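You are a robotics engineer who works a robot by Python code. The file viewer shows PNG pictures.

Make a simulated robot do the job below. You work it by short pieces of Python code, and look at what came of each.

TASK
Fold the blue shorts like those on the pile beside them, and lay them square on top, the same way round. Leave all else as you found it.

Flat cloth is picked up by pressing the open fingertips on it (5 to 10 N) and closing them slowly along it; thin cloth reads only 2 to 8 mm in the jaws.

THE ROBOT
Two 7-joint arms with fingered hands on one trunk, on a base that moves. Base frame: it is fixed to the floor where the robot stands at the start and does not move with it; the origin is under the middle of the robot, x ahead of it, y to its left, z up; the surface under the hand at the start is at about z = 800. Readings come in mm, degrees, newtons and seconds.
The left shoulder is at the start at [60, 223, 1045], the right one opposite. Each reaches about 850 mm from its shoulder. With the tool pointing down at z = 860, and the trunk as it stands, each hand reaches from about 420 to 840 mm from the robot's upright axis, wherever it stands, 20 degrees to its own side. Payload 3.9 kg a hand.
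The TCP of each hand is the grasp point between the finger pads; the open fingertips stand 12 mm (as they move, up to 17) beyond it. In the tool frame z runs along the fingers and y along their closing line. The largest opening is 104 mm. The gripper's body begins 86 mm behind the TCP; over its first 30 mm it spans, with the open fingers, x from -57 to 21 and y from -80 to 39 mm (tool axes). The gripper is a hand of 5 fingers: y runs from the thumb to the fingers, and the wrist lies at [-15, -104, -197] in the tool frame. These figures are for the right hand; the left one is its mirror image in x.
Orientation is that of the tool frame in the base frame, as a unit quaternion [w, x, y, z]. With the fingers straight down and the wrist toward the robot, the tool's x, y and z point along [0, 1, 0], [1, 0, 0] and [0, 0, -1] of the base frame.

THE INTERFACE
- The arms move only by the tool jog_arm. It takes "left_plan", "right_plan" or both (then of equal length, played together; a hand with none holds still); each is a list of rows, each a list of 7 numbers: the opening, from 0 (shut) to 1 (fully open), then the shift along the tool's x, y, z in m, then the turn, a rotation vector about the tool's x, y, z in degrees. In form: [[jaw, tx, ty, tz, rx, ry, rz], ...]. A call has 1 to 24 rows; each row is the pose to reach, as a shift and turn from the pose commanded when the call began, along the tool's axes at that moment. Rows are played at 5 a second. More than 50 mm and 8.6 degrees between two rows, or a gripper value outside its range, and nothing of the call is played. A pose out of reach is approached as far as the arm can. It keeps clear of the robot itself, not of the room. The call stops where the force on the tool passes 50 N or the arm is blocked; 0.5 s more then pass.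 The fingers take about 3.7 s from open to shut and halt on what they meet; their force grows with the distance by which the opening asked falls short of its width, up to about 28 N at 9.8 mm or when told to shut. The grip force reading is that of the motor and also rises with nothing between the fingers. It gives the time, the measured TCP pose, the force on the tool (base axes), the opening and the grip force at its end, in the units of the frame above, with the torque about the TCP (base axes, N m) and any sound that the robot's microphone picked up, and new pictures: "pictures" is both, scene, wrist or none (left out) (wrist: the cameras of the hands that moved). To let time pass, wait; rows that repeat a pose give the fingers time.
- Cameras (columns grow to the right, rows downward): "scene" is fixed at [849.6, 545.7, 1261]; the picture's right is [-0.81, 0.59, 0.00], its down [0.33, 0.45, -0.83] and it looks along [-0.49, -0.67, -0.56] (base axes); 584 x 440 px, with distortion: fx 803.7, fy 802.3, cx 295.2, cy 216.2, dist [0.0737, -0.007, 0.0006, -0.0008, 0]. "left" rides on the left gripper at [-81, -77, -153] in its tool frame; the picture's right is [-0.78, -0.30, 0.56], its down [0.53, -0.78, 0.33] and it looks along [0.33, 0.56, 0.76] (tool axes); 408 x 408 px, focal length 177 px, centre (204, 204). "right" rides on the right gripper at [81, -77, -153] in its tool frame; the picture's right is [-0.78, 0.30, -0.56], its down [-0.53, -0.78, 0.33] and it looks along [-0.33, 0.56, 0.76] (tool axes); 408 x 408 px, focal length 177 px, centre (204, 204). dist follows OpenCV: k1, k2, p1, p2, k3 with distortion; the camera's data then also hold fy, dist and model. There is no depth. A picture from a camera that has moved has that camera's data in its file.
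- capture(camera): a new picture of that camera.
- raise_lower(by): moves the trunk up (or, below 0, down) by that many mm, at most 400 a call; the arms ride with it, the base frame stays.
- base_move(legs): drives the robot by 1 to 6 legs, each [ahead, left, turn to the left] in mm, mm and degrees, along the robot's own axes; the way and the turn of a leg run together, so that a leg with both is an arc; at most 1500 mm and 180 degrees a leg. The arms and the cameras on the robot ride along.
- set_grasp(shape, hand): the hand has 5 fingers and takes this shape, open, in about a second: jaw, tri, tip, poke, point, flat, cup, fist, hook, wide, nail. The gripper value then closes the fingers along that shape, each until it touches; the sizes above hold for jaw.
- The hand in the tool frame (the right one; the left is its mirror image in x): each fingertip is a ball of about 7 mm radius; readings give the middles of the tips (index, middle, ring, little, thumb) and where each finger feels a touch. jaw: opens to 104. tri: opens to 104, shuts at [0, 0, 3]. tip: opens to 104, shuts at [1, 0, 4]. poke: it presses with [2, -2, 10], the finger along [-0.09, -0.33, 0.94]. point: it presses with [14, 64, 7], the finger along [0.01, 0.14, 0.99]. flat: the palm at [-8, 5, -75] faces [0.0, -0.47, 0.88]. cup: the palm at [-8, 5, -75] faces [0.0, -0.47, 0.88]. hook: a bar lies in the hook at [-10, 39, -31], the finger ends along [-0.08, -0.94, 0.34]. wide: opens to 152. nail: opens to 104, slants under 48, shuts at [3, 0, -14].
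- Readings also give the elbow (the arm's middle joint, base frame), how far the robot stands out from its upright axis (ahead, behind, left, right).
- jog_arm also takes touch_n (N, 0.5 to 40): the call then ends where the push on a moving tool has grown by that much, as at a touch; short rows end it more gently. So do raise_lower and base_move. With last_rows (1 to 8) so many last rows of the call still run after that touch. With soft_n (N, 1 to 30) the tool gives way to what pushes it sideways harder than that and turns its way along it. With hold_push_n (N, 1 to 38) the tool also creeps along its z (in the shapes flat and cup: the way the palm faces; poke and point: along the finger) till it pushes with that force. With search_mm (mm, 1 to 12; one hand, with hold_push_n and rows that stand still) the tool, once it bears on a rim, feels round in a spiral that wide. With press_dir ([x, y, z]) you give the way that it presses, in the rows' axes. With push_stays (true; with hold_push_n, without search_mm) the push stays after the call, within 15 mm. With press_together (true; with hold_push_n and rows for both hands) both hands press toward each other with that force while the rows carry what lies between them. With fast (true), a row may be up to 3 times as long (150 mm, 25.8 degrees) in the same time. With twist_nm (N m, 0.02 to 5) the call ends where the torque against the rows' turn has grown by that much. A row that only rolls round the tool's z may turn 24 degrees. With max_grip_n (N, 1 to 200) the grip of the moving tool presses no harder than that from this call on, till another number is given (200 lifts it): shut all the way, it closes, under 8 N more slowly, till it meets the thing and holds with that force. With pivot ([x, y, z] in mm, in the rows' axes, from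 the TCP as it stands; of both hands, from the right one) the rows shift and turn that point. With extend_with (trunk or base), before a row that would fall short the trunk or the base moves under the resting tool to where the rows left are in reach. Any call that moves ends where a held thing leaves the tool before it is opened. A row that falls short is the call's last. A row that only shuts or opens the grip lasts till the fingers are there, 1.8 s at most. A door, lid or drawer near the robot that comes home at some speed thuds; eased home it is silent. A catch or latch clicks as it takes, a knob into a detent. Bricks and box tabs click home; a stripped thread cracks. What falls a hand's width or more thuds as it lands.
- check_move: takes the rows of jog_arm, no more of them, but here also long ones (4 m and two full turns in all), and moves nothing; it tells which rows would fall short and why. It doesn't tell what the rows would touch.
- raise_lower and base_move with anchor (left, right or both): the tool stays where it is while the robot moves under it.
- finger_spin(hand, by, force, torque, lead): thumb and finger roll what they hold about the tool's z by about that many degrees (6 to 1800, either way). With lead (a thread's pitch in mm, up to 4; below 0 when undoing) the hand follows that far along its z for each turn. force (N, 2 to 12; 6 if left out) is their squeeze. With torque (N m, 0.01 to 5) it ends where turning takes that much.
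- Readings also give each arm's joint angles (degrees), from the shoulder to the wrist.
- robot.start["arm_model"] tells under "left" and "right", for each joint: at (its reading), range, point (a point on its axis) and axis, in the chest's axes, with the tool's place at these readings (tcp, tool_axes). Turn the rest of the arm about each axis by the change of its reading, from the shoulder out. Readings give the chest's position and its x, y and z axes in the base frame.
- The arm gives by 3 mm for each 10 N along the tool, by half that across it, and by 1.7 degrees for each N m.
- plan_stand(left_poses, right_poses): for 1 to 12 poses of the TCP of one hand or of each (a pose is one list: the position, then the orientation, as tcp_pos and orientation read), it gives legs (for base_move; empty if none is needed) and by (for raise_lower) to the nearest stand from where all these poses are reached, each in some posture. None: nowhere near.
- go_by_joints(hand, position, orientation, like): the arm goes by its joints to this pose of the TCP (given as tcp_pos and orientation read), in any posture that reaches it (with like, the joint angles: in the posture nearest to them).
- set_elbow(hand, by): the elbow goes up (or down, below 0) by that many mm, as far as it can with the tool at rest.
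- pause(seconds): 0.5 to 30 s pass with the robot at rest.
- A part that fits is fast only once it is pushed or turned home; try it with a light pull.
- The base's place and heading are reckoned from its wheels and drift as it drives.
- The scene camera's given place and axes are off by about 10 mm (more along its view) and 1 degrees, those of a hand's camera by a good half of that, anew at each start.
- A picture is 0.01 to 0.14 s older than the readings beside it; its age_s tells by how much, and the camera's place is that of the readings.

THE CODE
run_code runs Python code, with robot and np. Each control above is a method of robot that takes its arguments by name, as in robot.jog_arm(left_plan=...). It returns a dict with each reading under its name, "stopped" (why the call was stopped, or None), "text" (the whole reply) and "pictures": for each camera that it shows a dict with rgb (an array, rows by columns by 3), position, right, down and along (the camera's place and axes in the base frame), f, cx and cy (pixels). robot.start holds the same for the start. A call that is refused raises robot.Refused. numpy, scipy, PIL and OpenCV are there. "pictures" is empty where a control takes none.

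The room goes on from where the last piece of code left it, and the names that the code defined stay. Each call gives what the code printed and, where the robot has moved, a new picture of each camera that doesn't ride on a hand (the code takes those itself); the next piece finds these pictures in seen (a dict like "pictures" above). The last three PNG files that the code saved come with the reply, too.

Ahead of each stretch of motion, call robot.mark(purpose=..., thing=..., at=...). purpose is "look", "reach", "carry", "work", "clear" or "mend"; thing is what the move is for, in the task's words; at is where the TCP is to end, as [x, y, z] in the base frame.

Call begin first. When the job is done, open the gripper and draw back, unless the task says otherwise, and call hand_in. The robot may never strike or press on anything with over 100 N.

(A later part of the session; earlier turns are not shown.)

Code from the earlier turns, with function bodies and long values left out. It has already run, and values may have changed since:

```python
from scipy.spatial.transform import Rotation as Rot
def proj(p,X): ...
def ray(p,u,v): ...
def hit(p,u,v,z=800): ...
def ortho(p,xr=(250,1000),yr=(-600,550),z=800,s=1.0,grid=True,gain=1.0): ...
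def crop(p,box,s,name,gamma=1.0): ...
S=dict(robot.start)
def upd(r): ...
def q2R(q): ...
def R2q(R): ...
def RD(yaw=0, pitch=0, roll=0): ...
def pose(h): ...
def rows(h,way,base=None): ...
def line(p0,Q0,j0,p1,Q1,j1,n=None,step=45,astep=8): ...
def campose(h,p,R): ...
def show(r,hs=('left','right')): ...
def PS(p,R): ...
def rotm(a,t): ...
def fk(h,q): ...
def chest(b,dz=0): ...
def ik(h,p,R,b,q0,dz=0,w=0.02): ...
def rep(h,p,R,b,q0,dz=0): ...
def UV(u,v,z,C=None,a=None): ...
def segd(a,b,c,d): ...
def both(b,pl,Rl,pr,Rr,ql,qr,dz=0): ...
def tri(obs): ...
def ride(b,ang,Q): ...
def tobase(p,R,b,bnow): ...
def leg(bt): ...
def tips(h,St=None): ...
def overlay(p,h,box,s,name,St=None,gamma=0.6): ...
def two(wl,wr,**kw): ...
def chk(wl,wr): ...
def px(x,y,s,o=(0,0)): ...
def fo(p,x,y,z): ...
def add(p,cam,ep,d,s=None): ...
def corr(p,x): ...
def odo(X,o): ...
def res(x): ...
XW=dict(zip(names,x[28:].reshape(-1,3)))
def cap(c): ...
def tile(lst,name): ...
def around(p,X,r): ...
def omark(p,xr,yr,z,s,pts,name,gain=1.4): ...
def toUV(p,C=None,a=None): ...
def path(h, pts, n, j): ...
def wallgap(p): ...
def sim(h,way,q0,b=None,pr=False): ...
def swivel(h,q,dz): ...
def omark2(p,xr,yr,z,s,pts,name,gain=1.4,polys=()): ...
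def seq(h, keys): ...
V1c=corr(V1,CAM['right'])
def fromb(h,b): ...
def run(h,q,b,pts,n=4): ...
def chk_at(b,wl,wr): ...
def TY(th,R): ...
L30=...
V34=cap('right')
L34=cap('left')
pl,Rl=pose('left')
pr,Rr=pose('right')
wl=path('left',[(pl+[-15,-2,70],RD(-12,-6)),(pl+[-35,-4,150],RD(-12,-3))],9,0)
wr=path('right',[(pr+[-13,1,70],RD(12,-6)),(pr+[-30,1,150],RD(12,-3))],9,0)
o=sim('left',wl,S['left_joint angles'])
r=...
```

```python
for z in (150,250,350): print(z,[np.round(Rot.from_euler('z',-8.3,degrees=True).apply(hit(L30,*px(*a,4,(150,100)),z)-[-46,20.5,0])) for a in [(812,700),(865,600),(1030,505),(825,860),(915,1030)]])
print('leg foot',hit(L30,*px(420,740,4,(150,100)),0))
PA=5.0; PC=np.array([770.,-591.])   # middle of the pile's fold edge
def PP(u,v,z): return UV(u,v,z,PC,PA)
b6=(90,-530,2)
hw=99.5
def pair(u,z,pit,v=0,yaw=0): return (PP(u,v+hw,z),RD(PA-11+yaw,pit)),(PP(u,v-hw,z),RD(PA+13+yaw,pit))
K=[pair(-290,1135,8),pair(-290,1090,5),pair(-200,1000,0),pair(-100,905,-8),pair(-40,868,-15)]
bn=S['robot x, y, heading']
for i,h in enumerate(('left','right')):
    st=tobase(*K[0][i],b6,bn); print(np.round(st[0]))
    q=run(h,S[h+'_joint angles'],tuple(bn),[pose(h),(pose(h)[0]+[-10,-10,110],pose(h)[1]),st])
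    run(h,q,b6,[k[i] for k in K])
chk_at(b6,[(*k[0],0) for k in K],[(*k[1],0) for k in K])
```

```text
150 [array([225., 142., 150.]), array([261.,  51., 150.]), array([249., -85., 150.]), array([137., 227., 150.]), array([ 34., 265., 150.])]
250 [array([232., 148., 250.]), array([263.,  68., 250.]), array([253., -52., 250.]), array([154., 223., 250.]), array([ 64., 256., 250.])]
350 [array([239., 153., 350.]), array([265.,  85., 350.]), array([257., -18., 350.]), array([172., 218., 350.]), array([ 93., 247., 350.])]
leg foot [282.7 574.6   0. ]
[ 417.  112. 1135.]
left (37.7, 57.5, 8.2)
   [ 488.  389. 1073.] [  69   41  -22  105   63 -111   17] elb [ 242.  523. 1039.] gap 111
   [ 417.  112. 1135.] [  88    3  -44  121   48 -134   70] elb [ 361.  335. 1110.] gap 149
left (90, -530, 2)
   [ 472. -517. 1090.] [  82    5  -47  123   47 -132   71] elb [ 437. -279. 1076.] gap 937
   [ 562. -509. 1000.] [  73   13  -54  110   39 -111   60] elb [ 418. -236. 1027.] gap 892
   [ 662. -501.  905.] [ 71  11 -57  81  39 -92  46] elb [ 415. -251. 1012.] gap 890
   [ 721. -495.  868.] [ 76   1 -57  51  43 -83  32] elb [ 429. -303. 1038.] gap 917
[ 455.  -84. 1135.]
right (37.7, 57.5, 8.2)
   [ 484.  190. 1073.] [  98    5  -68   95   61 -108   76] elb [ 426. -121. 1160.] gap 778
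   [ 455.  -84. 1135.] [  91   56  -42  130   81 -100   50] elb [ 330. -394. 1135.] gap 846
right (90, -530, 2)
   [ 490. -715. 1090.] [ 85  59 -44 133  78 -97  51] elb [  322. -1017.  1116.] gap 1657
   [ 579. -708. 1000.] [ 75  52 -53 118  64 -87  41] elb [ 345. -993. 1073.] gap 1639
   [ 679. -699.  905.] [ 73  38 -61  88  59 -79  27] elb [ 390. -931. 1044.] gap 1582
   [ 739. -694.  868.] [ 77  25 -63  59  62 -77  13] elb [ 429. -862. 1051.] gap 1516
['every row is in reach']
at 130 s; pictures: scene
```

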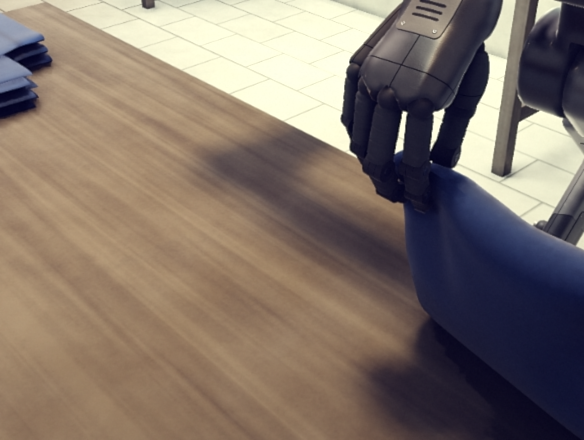

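```python
b6=(90,-630,5)
K=[pair(-275,1122,15),pair(-280,1085,13),pair(-200,1000,5),pair(-100,905,-6),pair(-40,868,-15)]
bn=S['robot x, y, heading']
robot.mark(purpose='carry',thing='the folded blue shorts to the pile',at=[497,-615,1122])
W_=[]
for i,h in enumerate(('left','right')):
    st=tobase(*K[0][i],b6,bn); p,R=pose(h)
    w=path(h,[(p+[-12,-12,95],RD(-11 if i==0 else 13,6)),(0.5*(p+st[0])*[1,1,0]+[0,0,1112],RD(-7 if i==0 else 17,12)),st],14,0); W_.append(w)
    o=sim(h,w,S[h+'_joint angles']); print(np.round(st[0]),[round(wallgap(e)) for q,e,_ in o],o[-1])
print(np.round([np.linalg.norm(a[0]-b[0]) for a,b in zip(*W_)]))
ok=chk(*W_) and chk_at(b6,[(*k[0],0) for k in K],[(*k[1],0) for k in K])
if ok:
    r=upd(robot.jog_arm(**two(*W_))); show(r)
    V36=cap('right'); L36=cap('left')
    crop(L36,(0,0,408,408),2,'a.png',0.6); crop(V36,(0,0,408,408),2,'b.png',0.7); crop(cap('scene'),(280,0,584,340),3,'c.png',0.55)
```

```text
[ 428.  194. 1122.] [106, 104, 103, 103, 105, 111, 121, 134, 149, 166, 184, 201, 216, 229] (array([  79.9,   19.1,  -36.9,  132.2,   47. , -125.7,   58.5]), array([ 328.3,  422.1, 1069.3]), array([ 277. ,  216. , 1285.5]))
[ 456.   -3. 1122.] [781, 778, 778, 782, 792, 808, 831, 858, 885, 910, 934, 955, 973, 988] (array([  95.2,   43.7,  -52.8,  134.5,   65.9, -101.5,   66.5]), array([ 376.9, -335.7, 1146.5]), array([ 320.2,  -72.4, 1285.4]))
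[199. 199. 199. 199. 199. 199. 199. 198. 198. 198. 199. 199. 199. 199.]
['every row is in reach']
['every row is in reach']
stopped None t 134.1
left [428.3, 193.1, 1121.9] [0.096, 0.717, 0.684, 0.09] F [1.0, -0.6, -1.0] w 4.0 g 28.2 J [102.8, 36.7, -62.2, 133.0, 64.7, -102.4, 76.5] elb [281.0, 501.0, 1182.0]
right [455.6, -5.5, 1120.8] [0.073, 0.561, 0.817, 0.11] F [0.0, 0.6, -1.3] w 8.5 g 27.8 J [106.6, 48.9, -65.7, 135.6, 69.7, -92.3, 71.1] elb [356.0, -360.0, 1189.0]
base [37.7, 57.5, 8.2] chest [33.7, 56.3, 1134.2] [-250.0, 141.0]
at 136 s; pictures: scene, a.png, b.png, c.png
```

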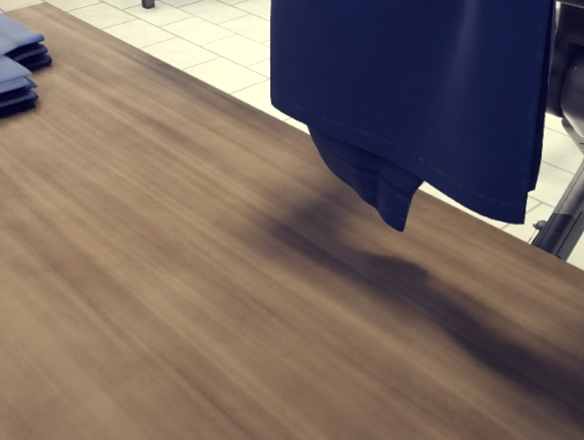

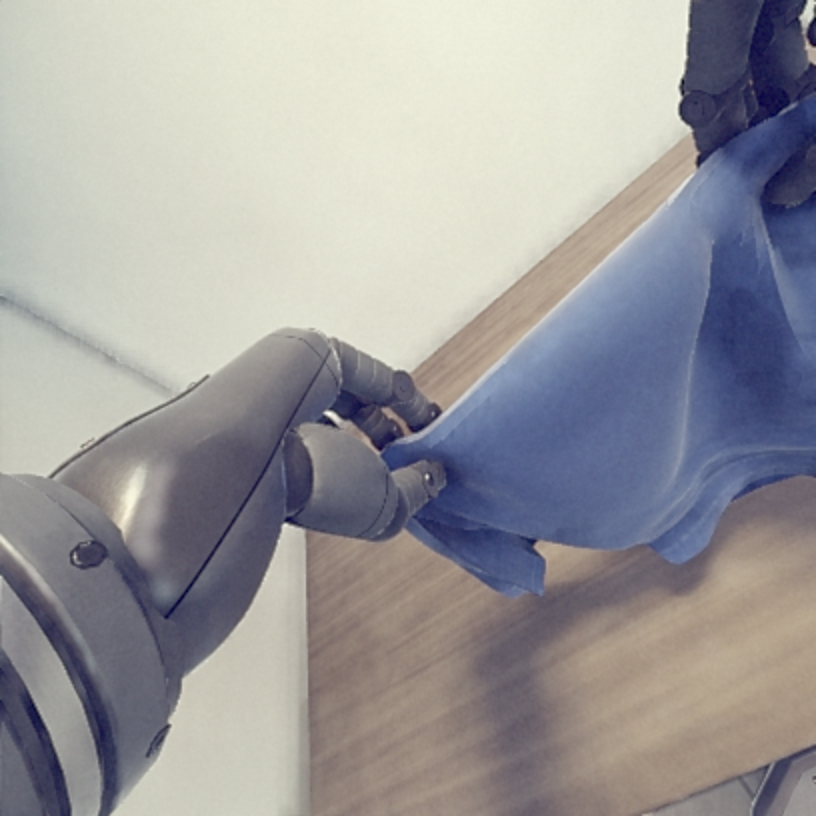

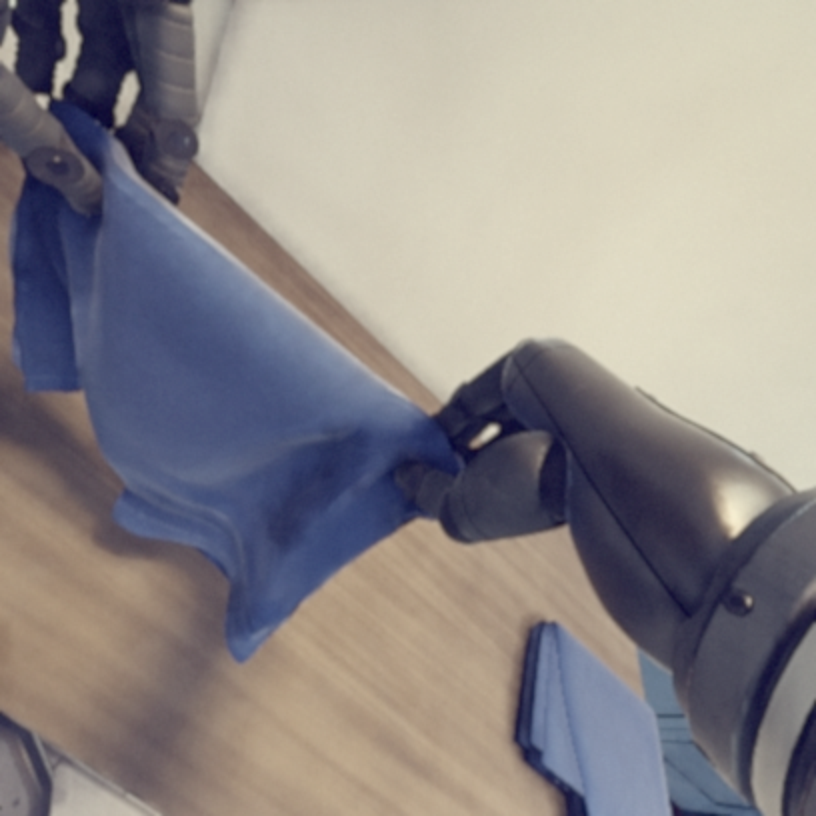

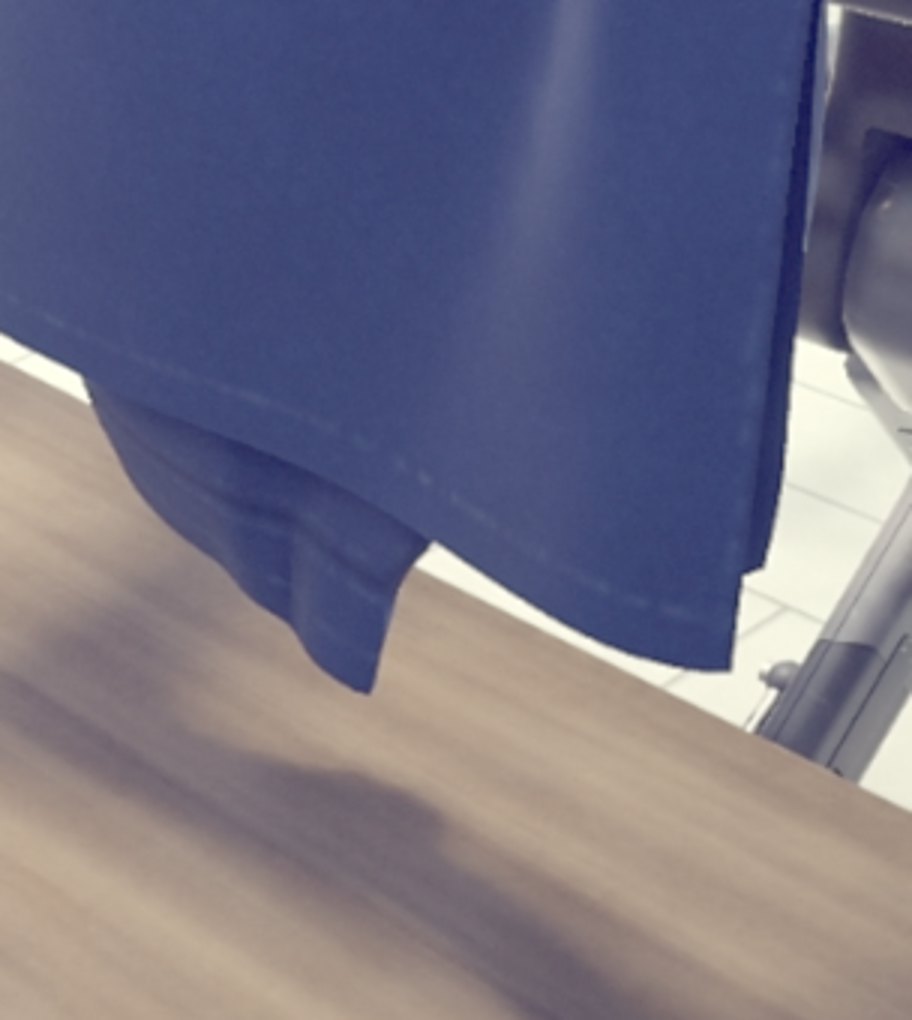

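```python
print(PC,PA)
print({k:S[k] for k in S if k not in ('pictures','text')})
from PIL import Image
p=cap('scene'); Image.fromarray(p['rgb']).resize((1168,880),Image.LANCZOS).save('sc.png')
```

```text
[ 770. -591.] 5.0
{'stopped': None, 'time_s': 134.1, 'left_tcp_pos': [428.3, 193.1, 1121.9], 'left_orientation': [0.096, 0.717, 0.684, 0.09], 'left_ft_force': [1.0, -0.6, -1.0], 'left_ft_torque': [0.01, 0.14, 0.02], 'left_width': 4.0, 'left_finger_force': 28.2, 'left_shape': 'jaw', 'left_fingertips': [[-16.0, 9.3, 4.1], [9.4, 11.0, 4.1], [27.4, 4.0, 0.4], [43.4, 5.0, -12.2], [-4.0, -4.9, 0.8]], 'left_joint angles': [102.8, 36.7, -62.2, 133.0, 64.7, -102.4, 76.5], 'left_elbow': [281.0, 501.0, 1182.0], 'right_tcp_pos': [455.6, -5.5, 1120.8], 'right_orientation': [0.073, 0.561, 0.817, 0.11], 'right_ft_force': [0.0, 0.6, -1.3], 'right_ft_torque': [-0.02, 0.05, 0.05], 'right_width': 8.5, 'right_finger_force': 27.8, 'right_shape': 'jaw', 'right_fingertips': [[0.9, 15.0, 4.7], [-11.2, 11.1, 3.9], [-28.7, 5.1, 0.4], [-42.2, 7.9, -11.8], [4.2, -2.3, 0.4]], 'right_joint angles': [106.6, 48.9, -65.7, 135.6, 69.7, -92.3, 71.1], 'right_elbow': [356.0, -360.0, 1189.0], 'trunk travel left (down, up)': [-250.0, 141.0], 'robot x, y, heading': [37.7, 57.5, 8.2], 'stands out': [450.0, 390.0, 480.0, 530.0], 'chest position': [33.7, 56.3, 1134.2], 'chest axes': [[0.9871, 0.1413, -0.0748], [-0.1417, 0.9899, 0.0002], [0.074, 0.0104, 0.9972]], 'arm_model': {'left': {'at': [52.92, 57.47, -13.91, 124.14, 59.12, -102.48, 36.5], 'range': [[-66.0, 170.0], [-23.0, 147.0], [-147.0, 147.0], [2.0, 144.0], [-164.0, 164.0], [-115.0, 115.0], [-172.0, 172.0]], 'point': [[37.8, 152.5, 0.5], [37.8, 222.0, 0.6], [80.0, 304.9, -31.1], [193.4, 495.7, -92.0], [245.3, 452.0, -20.1], [322.6, 332.6, 128.3], [363.0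, 332.7, 90.9]], 'axis': [[0.0002, -1.0, -0.001], [0.6013, -0.0007, 0.799], [-0.4295, -0.8435, 0.3225], [0.5094, -0.5212, -0.6847], [-0.3761, 0.5809, -0.7219], [-0.4028, -0.8041, -0.4372], [-0.7335, -0.0022, 0.6797]], 'slides': [False, False, False, False, False, False, False], 'tcp': [460.3, 318.1, -47.4], 'tool_axes': [[-0.0018, 1.0, 0.0012], [0.9843, 0.0016, 0.1767], [0.1767, 0.0015, -0.9843]]}, 'right': {'at': [91.58, 29.87, -62.66, 106.61, -127.01, 100.66, -116.47], 'range': [[-66.0, 170.0], [-23.0, 147.0], [-147.0, 147.0], [2.0, 144.0], [-164.0, 164.0], [-115.0, 115.0], [-172.0, 172.0]], 'point': [[37.9, -154.6, 0.2], [37.9, -224.1, 0.1], [123.1, -273.0, 2.6], [330.5, -371.8, 17.8], [365.3, -291.8, 64.1], [398.8, -110.8, 155.9], [439.1, -110.9, 118.5]], 'axis': [[0.0002, -1.0, -0.001], [0.0295, 0.001, -0.9996], [0.8669, -0.4978, 0.0251], [-0.2547, -0.3992, 0.8808], [0.1628, 0.8801, 0.446], [-0.6079, 0.4455, -0.6573], [0.7336, -0.0015, -0.6796]], 'slides': [False, False, False, False, False, False, False], 'tcp': [536.5, -96.1, -19.8], 'tool_axes': [[0.0009, 1.0, -0.0013], [0.9842, -0.0007, 0.1769], [0.1769, -0.0014, -0.9842]]}}, "right joints allow a turn about the tool's z of": [140.0, -230.0], "left joints allow a turn about the tool's z of": [240.0, -140.0], 'left_mean force': [1.79, -0.49, 5.86], 'left_touch': [[-10.6, 31.5, 11.9], None, None, None, None], 'right_mean force': [2.06, 0.24, 5.72], 'right_touch': [[9.0, 30.5, 12.2], [-7.6, 28.2, 12.3], None, None, None], 'stops so far': 1, 'stopped in leg 1': "the robot was blocked (the scanner: something stands in an arm's way); the commanded pose is now the measured one", '_jleft': 0, '_jright': 0}
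at 136 s; pictures: sc.png
```

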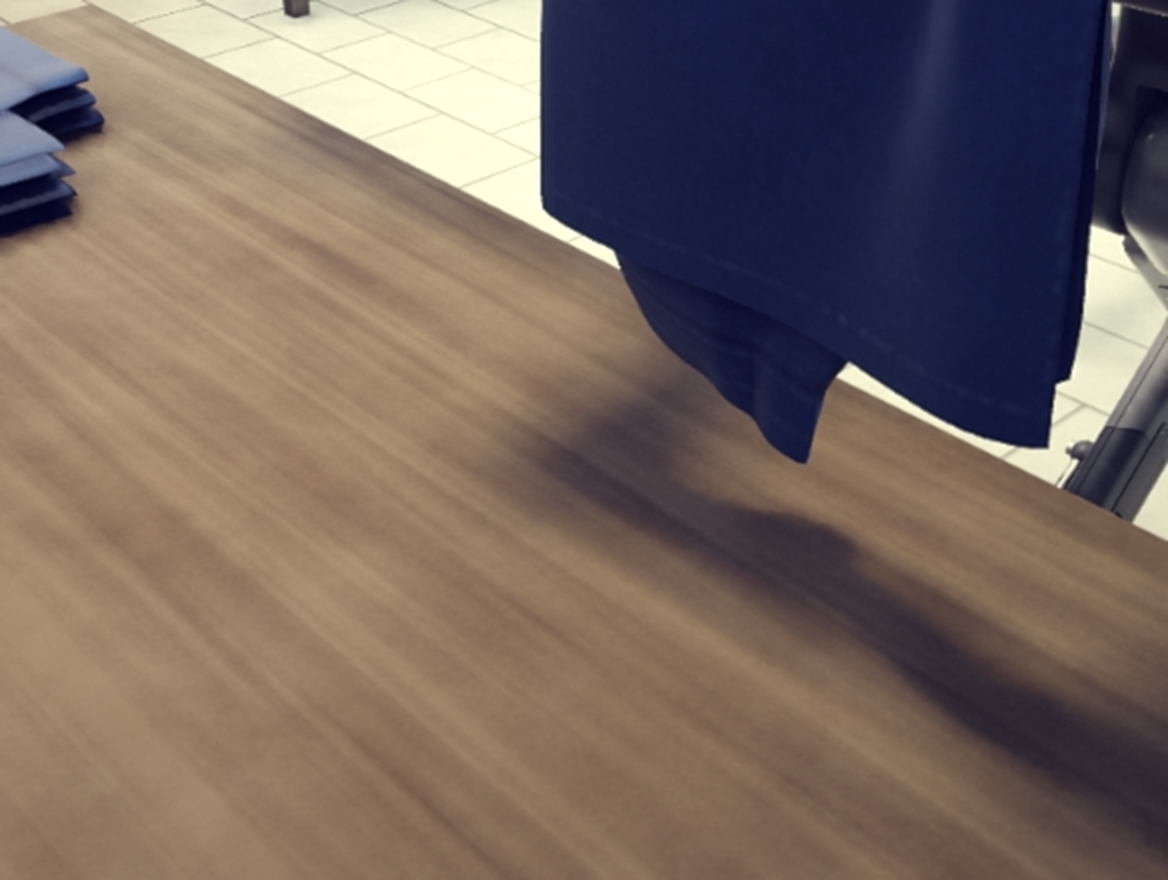

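```python
b6=(90,-630,5)
print(leg(b6))
robot.mark(purpose='carry',thing='folded blue shorts to the pile',at=[float(v) for v in PP(-275,0,1122)])
r=robot.base_move(legs=[leg(b6)]); upd(r); show(r)
print(S['robot x, y, heading'],pose('left')[0],pose('right')[0],[np.round(a[0]) for a in pair(-275,1122,15)])
Ps=cap('scene'); Pl=cap('left'); Pr=cap('right')
Image.fromarray(Ps['rgb']).resize((1168,880),Image.LANCZOS).save('sc.png')
Image.fromarray(Pl['rgb']).resize((1020,1020),Image.LANCZOS).save('l.png')
Image.fromarray(Pr['rgb']).resize((1020,1020),Image.LANCZOS).save('r.png')
```

```text
[-27.069413400111536, -689.0445410165518, -3.1999999999999993]
stopped None t 139.5
left [490.7, -530.0, 1121.4] [0.098, 0.738, 0.662, 0.088] F [0.6, -0.7, -1.2] w 4.0 g 28.1 J [102.7, 36.9, -62.2, 133.2, 64.7, -102.3, 76.5] elb [361.0, -212.0, 1181.0]
right [506.4, -729.9, 1120.6] [0.076, 0.584, 0.801, 0.108] F [-0.2, 0.5, -1.2] w 8.5 g 27.8 J [106.7, 48.7, -65.7, 135.5, 69.6, -92.4, 71.2] elb [387.0, -1076.0, 1189.0]
base [98.6, -642.3, 4.6] chest [89.0, -644.0, 1134.2] [-249.0, 142.0]
[98.6, -642.3, 4.6] [ 490.7 -530.  1121.4] [ 506.4 -729.9 1120.6] [array([ 487., -516., 1122.]), array([ 505., -714., 1122.])]
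at 141 s; pictures: scene, sc.png, l.png, r.png
```

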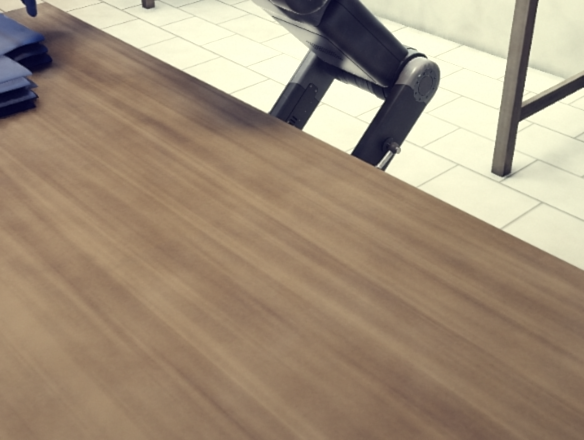

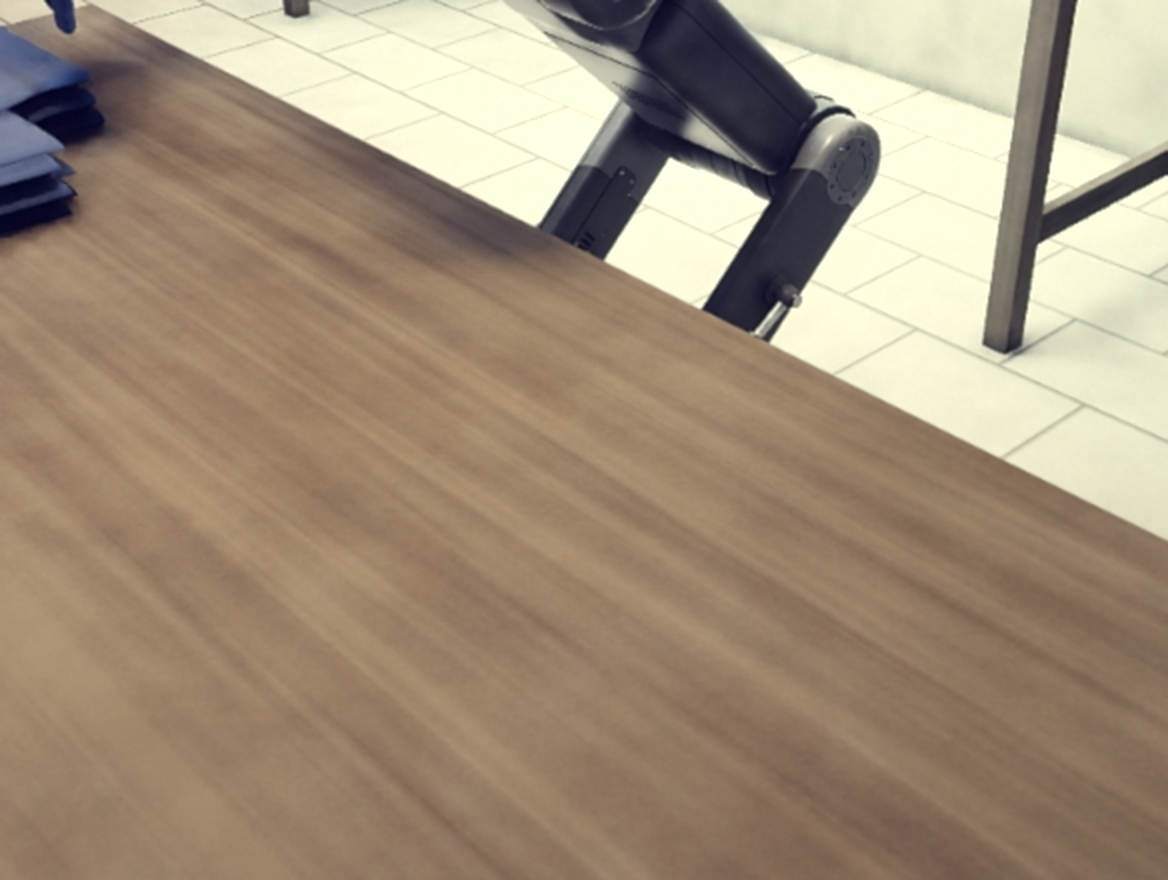

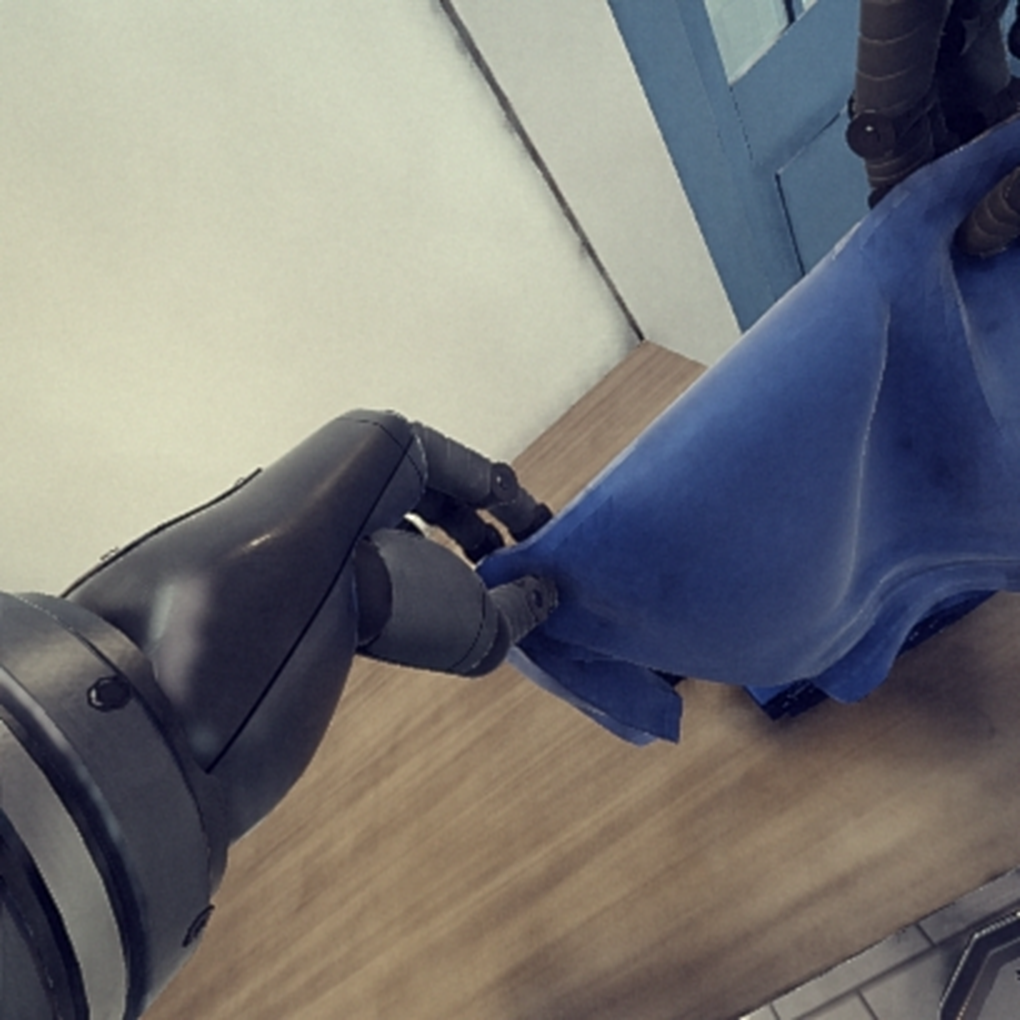

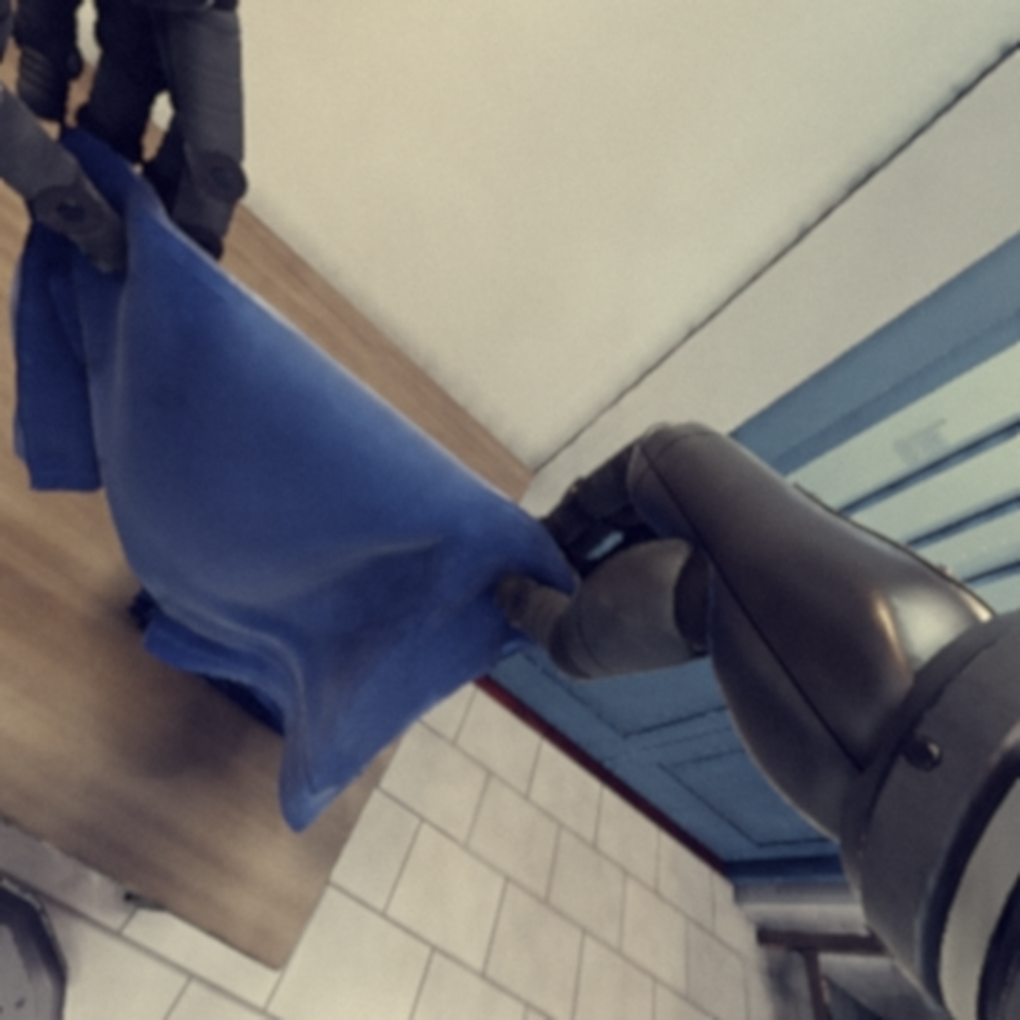

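```python
print({k:np.round(v) for k,v in XW.items()})
omark2(Pl,(330,1100),(-900,-300),800,1.3,[],'l.png',gain=1.3,polys=[[(757,-452),(783,-731),(514,-755),(495,-559),(553,-456),(757,-452)]])
omark2(Pr,(330,1100),(-900,-300),800,1.3,[],'r.png',gain=1.3,polys=[[(757,-452),(783,-731),(514,-755),(495,-559),(553,-456),(757,-452)]])
omark2(V1c,(330,1100),(-900,-300),800,1.3,[],'v.png',gain=1.3,polys=[[(757,-452),(783,-731),(514,-755),(495,-559),(553,-456),(757,-452)]])
```

```text
{'cr': array([572., 164., 805.]), 'hl': array([352., 459., 803.]), 'hr': array([ 416., -171.,  806.]), 'il': array([381., 178., 803.]), 'ir': array([389., 112., 803.]), 'ju': array([798., 188., 808.]), 'pc': array([ 515., -754.,  838.]), 'pf': array([ 753., -451.,  842.]), 'pg': array([ 781., -729.,  842.]), 'ph': array([ 554., -457.,  835.]), 'pw': array([ 495., -562.,  835.]), 'tl': array([967., 692., 800.]), 'tn': array([245., 618., 800.]), 'tr': array([1113., -752.,  800.]), 'wl': array([835., 380., 822.]), 'wr': array([881.,  -1., 812.])}
at 141 s; pictures: l.png, r.png, v.png
```

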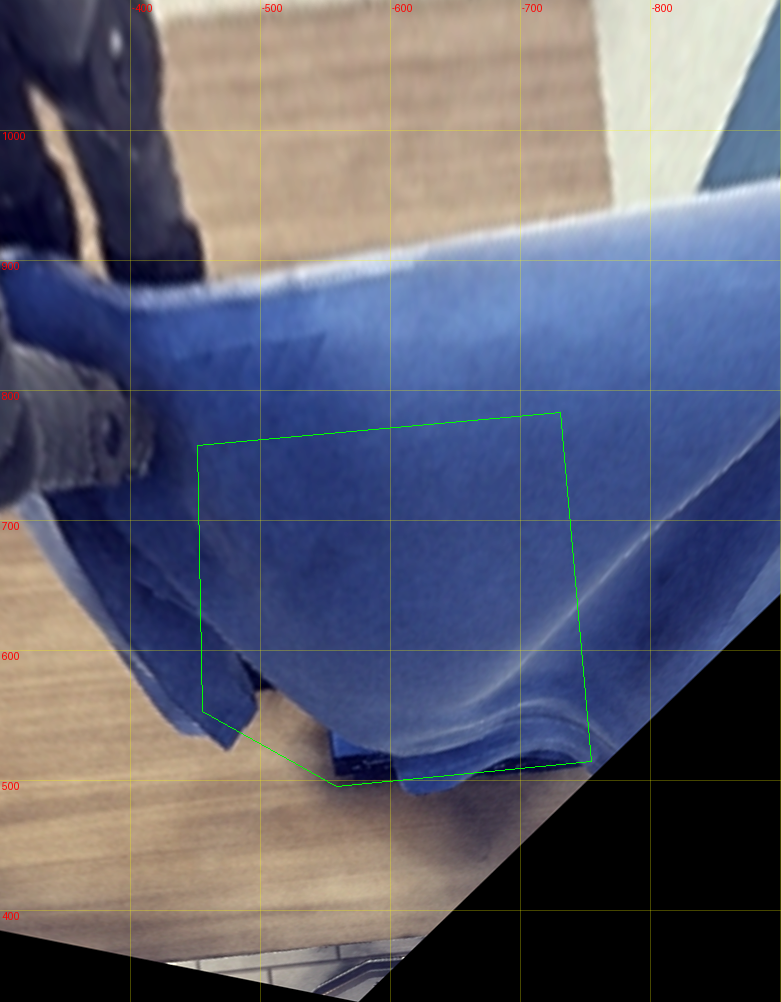

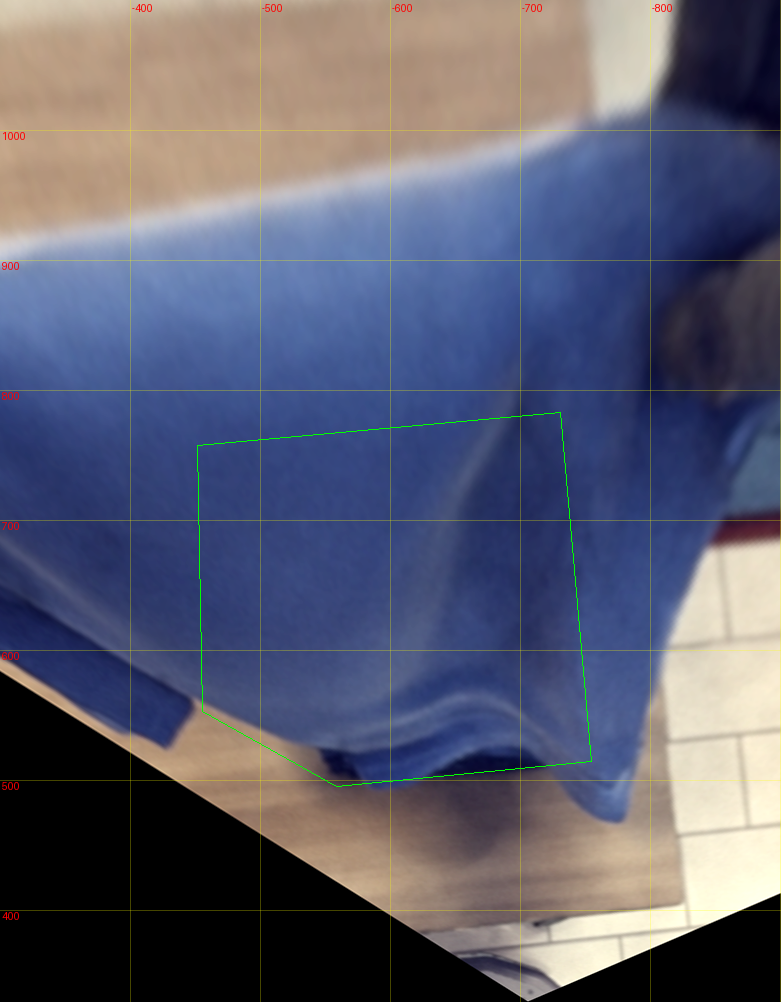

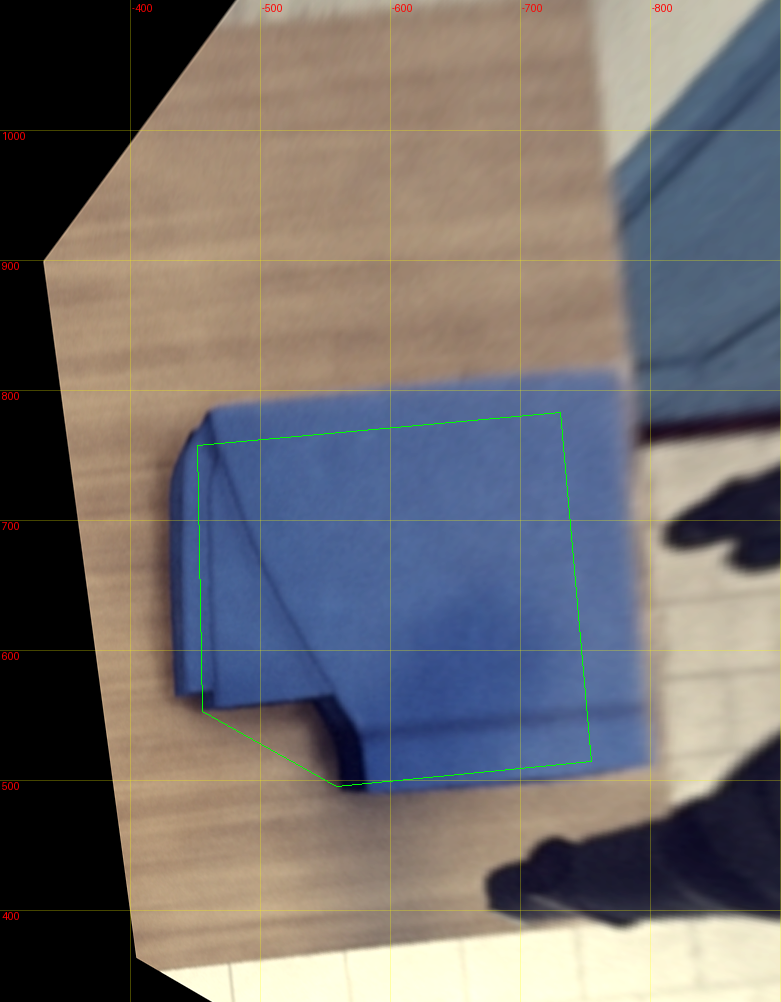

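```python
PC=np.array([773.,-589.]); PA=5.0
K=[pair(-285,1098,14),pair(-268,1066,11),pair(-210,1010,6)]
wl=path('left',[k[0] for k in K],8,0); wr=path('right',[k[1] for k in K],8,0)
for a,b in zip(wl,wr): print(np.round(a[0]),np.round(b[0]))
print(chk(wl,wr))
```

```text
[ 486. -525. 1116.] [ 502. -724. 1116.]
[ 481. -519. 1108.] [ 498. -717. 1108.]
[ 481. -514. 1097.] [ 498. -713. 1097.]
[ 485. -513. 1084.] [ 502. -711. 1084.]
[ 496. -513. 1068.] [ 513. -712. 1068.]
[ 515. -512. 1047.] [ 532. -710. 1047.]
[ 537. -510. 1027.] [ 554. -708. 1027.]
[ 555. -508. 1010.] [ 572. -706. 1010.]
['every row is in reach']
True
at 142 s; pictures: scene
```

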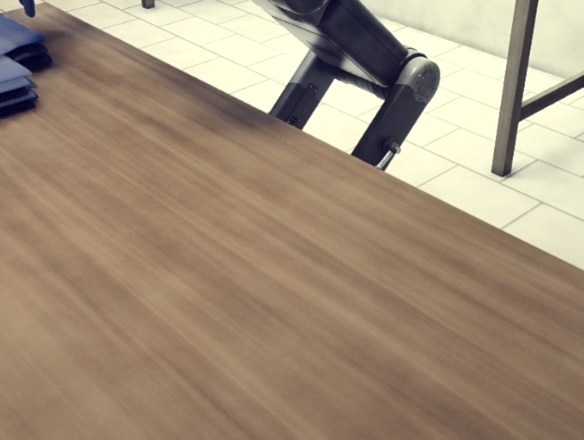

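```python
crop(Pl,(230,220,408,320),6,'l.png',0.7); crop(Pr,(0,170,178,345),6,'r.png',0.7); crop(Ps,(0,0,100,130),8,'sc.png',0.7)
```

```text
at 142 s; pictures: l.png, r.png, sc.png
```

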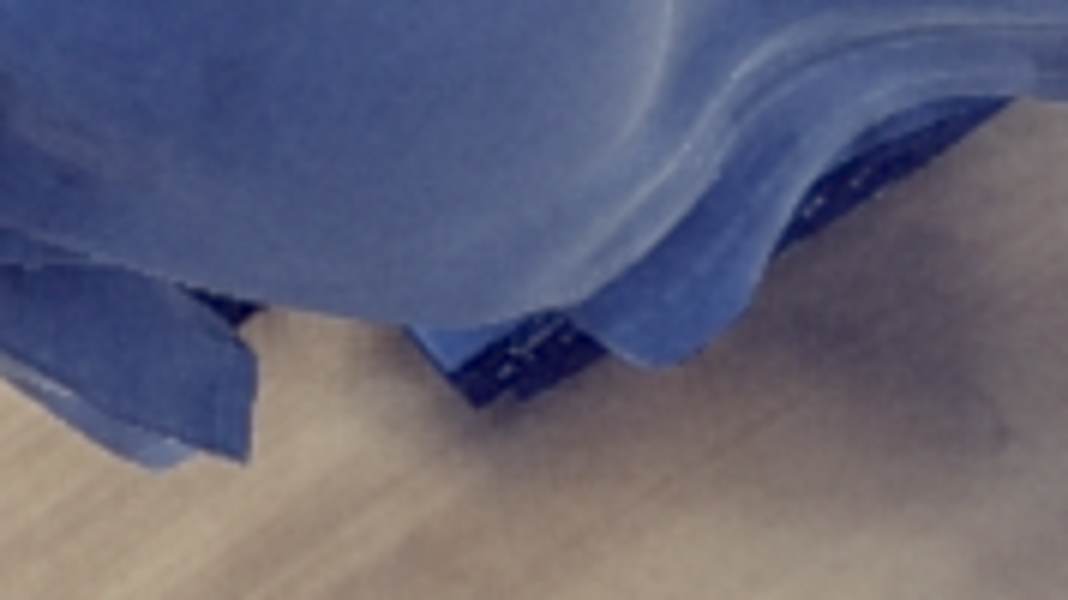

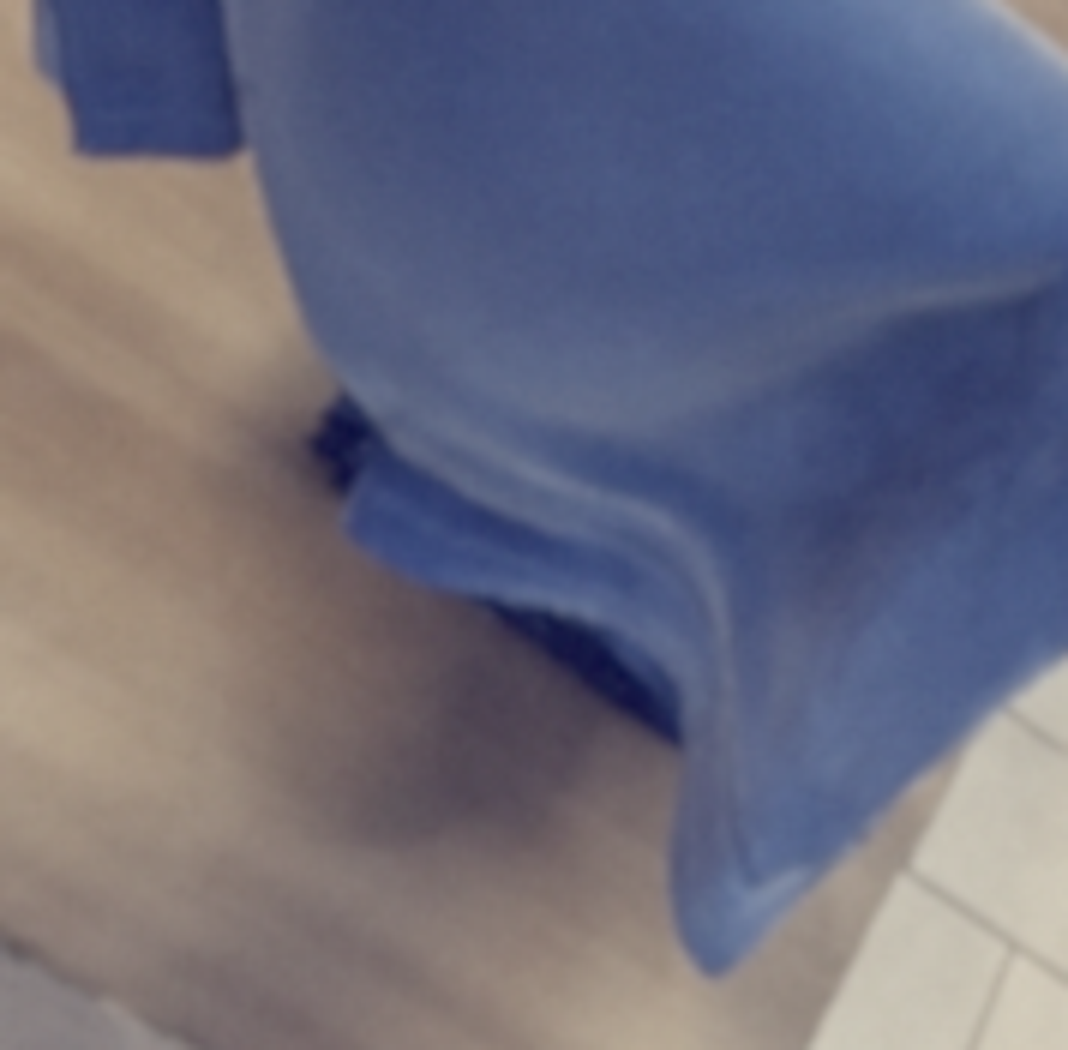

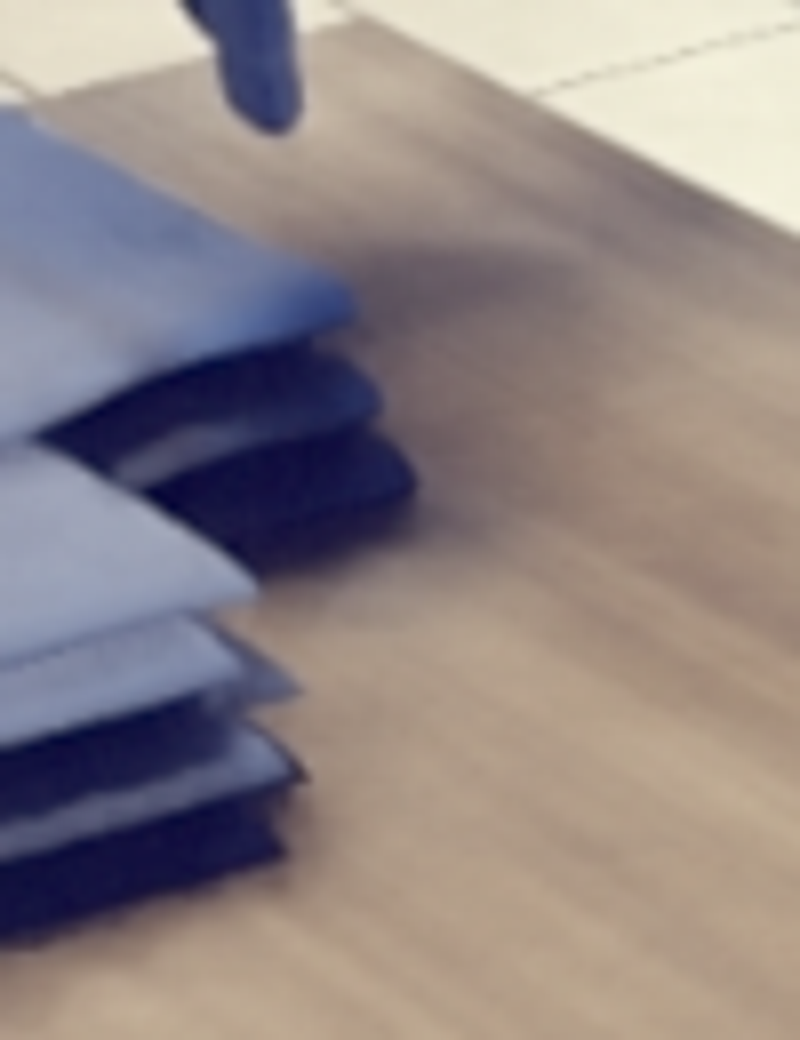

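```python
oL=(230,220); oR=(0,170)
def t2(a,b,c=None):
    obs=[(Pl,px(*a,6,oL)),(Pr,px(*b,6,oR))]
    X=tri(obs); print(np.round(X),[np.round(proj(p,X)[0]-uv,1) for p,uv in obs], np.round(proj(Ps,X)[0]))
    return X
t2((246,462),(75,155)); t2((655,365),(345,525)); t2((478,408),(308,445))
print(tri([(Ps,px(275,135,8)),(Pr,px(345,525,6,oR))]),tri([(Ps,px(275,135,8)),(Pl,px(655,365,6,oL))]))
for z in (880,900,920,940): print(z,np.round(hit(Pr,*px(715,975,6,oR),z)))
print(np.round(hit(Ps,*px(415,490,8),800)),np.round(hit(Pl,*px(478,408,6,oL),800)),np.round(hit(Pr,*px(308,445,6,oR),800)),np.round(hit(Pl,*px(448,370,6,oL),836)))
print('table corner',np.round(hit(Ps,*px(360,18,8),800)),np.round(hit(Pr,*px(278,968,2.5),800)))
```

```text
[ 470. -515.  954.] [array([0.1, 0.2]), array([ 0.3, -0.2])] [ 59. -41.]
[ 462. -609.  911.] [array([-0.6, -0.7]), array([-0.7,  0.5])] [ 43. -27.]
[ 499. -560.  817.] [array([-0.2, -0.4]), array([-0.4,  0.2])] [44. 53.]
[ 485.  -598.6  855.4] [ 481.9 -613.2  850.2]
880 [ 451. -761.  880.]
900 [ 446. -756.  900.]
920 [ 441. -752.  920.]
940 [ 437. -748.  940.]
[ 489. -567.  800.] [ 504. -559.  800.] [ 505. -555.  800.] [ 507. -560.  836.]
table corner [ 398. -817.  800.] [ 406. -823.  800.]
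at 142 s; pictures: none, as the robot has not moved
```

```python
K=[pair(-280,1096,14),pair(-255,1060,10),pair(-200,1012,5)]
wl=path('left',[k[0] for k in K],9,0); wr=path('right',[k[1] for k in K],9,0)
robot.mark(purpose='carry',thing='folded blue shorts onto the pile',at=[float(v) for v in PP(-40,0,868)])
r=robot.jog_arm(**two(wl,wr)); upd(r); show(r)
Ps=cap('scene'); Pl=cap('left'); Pr=cap('right')
def view3():
    crop(Ps,(0,0,146,130),7,'sc.png',0.7)
    Image.fromarray((255*(Pl['rgb']/255.)**.75).astype('u1')).resize((1020,1020),Image.LANCZOS).save('l.png')
    Image.fromarray((255*(Pr['rgb']/255.)**.75).astype('u1')).resize((1020,1020),Image.LANCZOS).save('r.png')
view3()
```

```text
stopped None t 144.6
left [565.9, -505.4, 1011.3] [0.033, 0.742, 0.669, 0.027] F [0.4, -0.4, -0.7] w 4.0 g 27.6 J [92.0, 40.2, -73.6, 120.3, 57.2, -87.3, 66.1] elb [355.0, -198.0, 1126.0]
right [583.1, -703.8, 1012.5] [0.026, 0.589, 0.807, 0.035] F [-0.5, 0.6, -0.7] w 8.2 g 28.2 J [94.8, 42.7, -76.7, 120.5, 59.5, -82.9, 64.0] elb [416.0, -1047.0, 1138.0]
base [98.6, -641.9, 4.6] chest [89.6, -641.1, 1133.4] [-249.0, 142.0]
at 145 s; pictures: scene, sc.png, l.png, r.png
```

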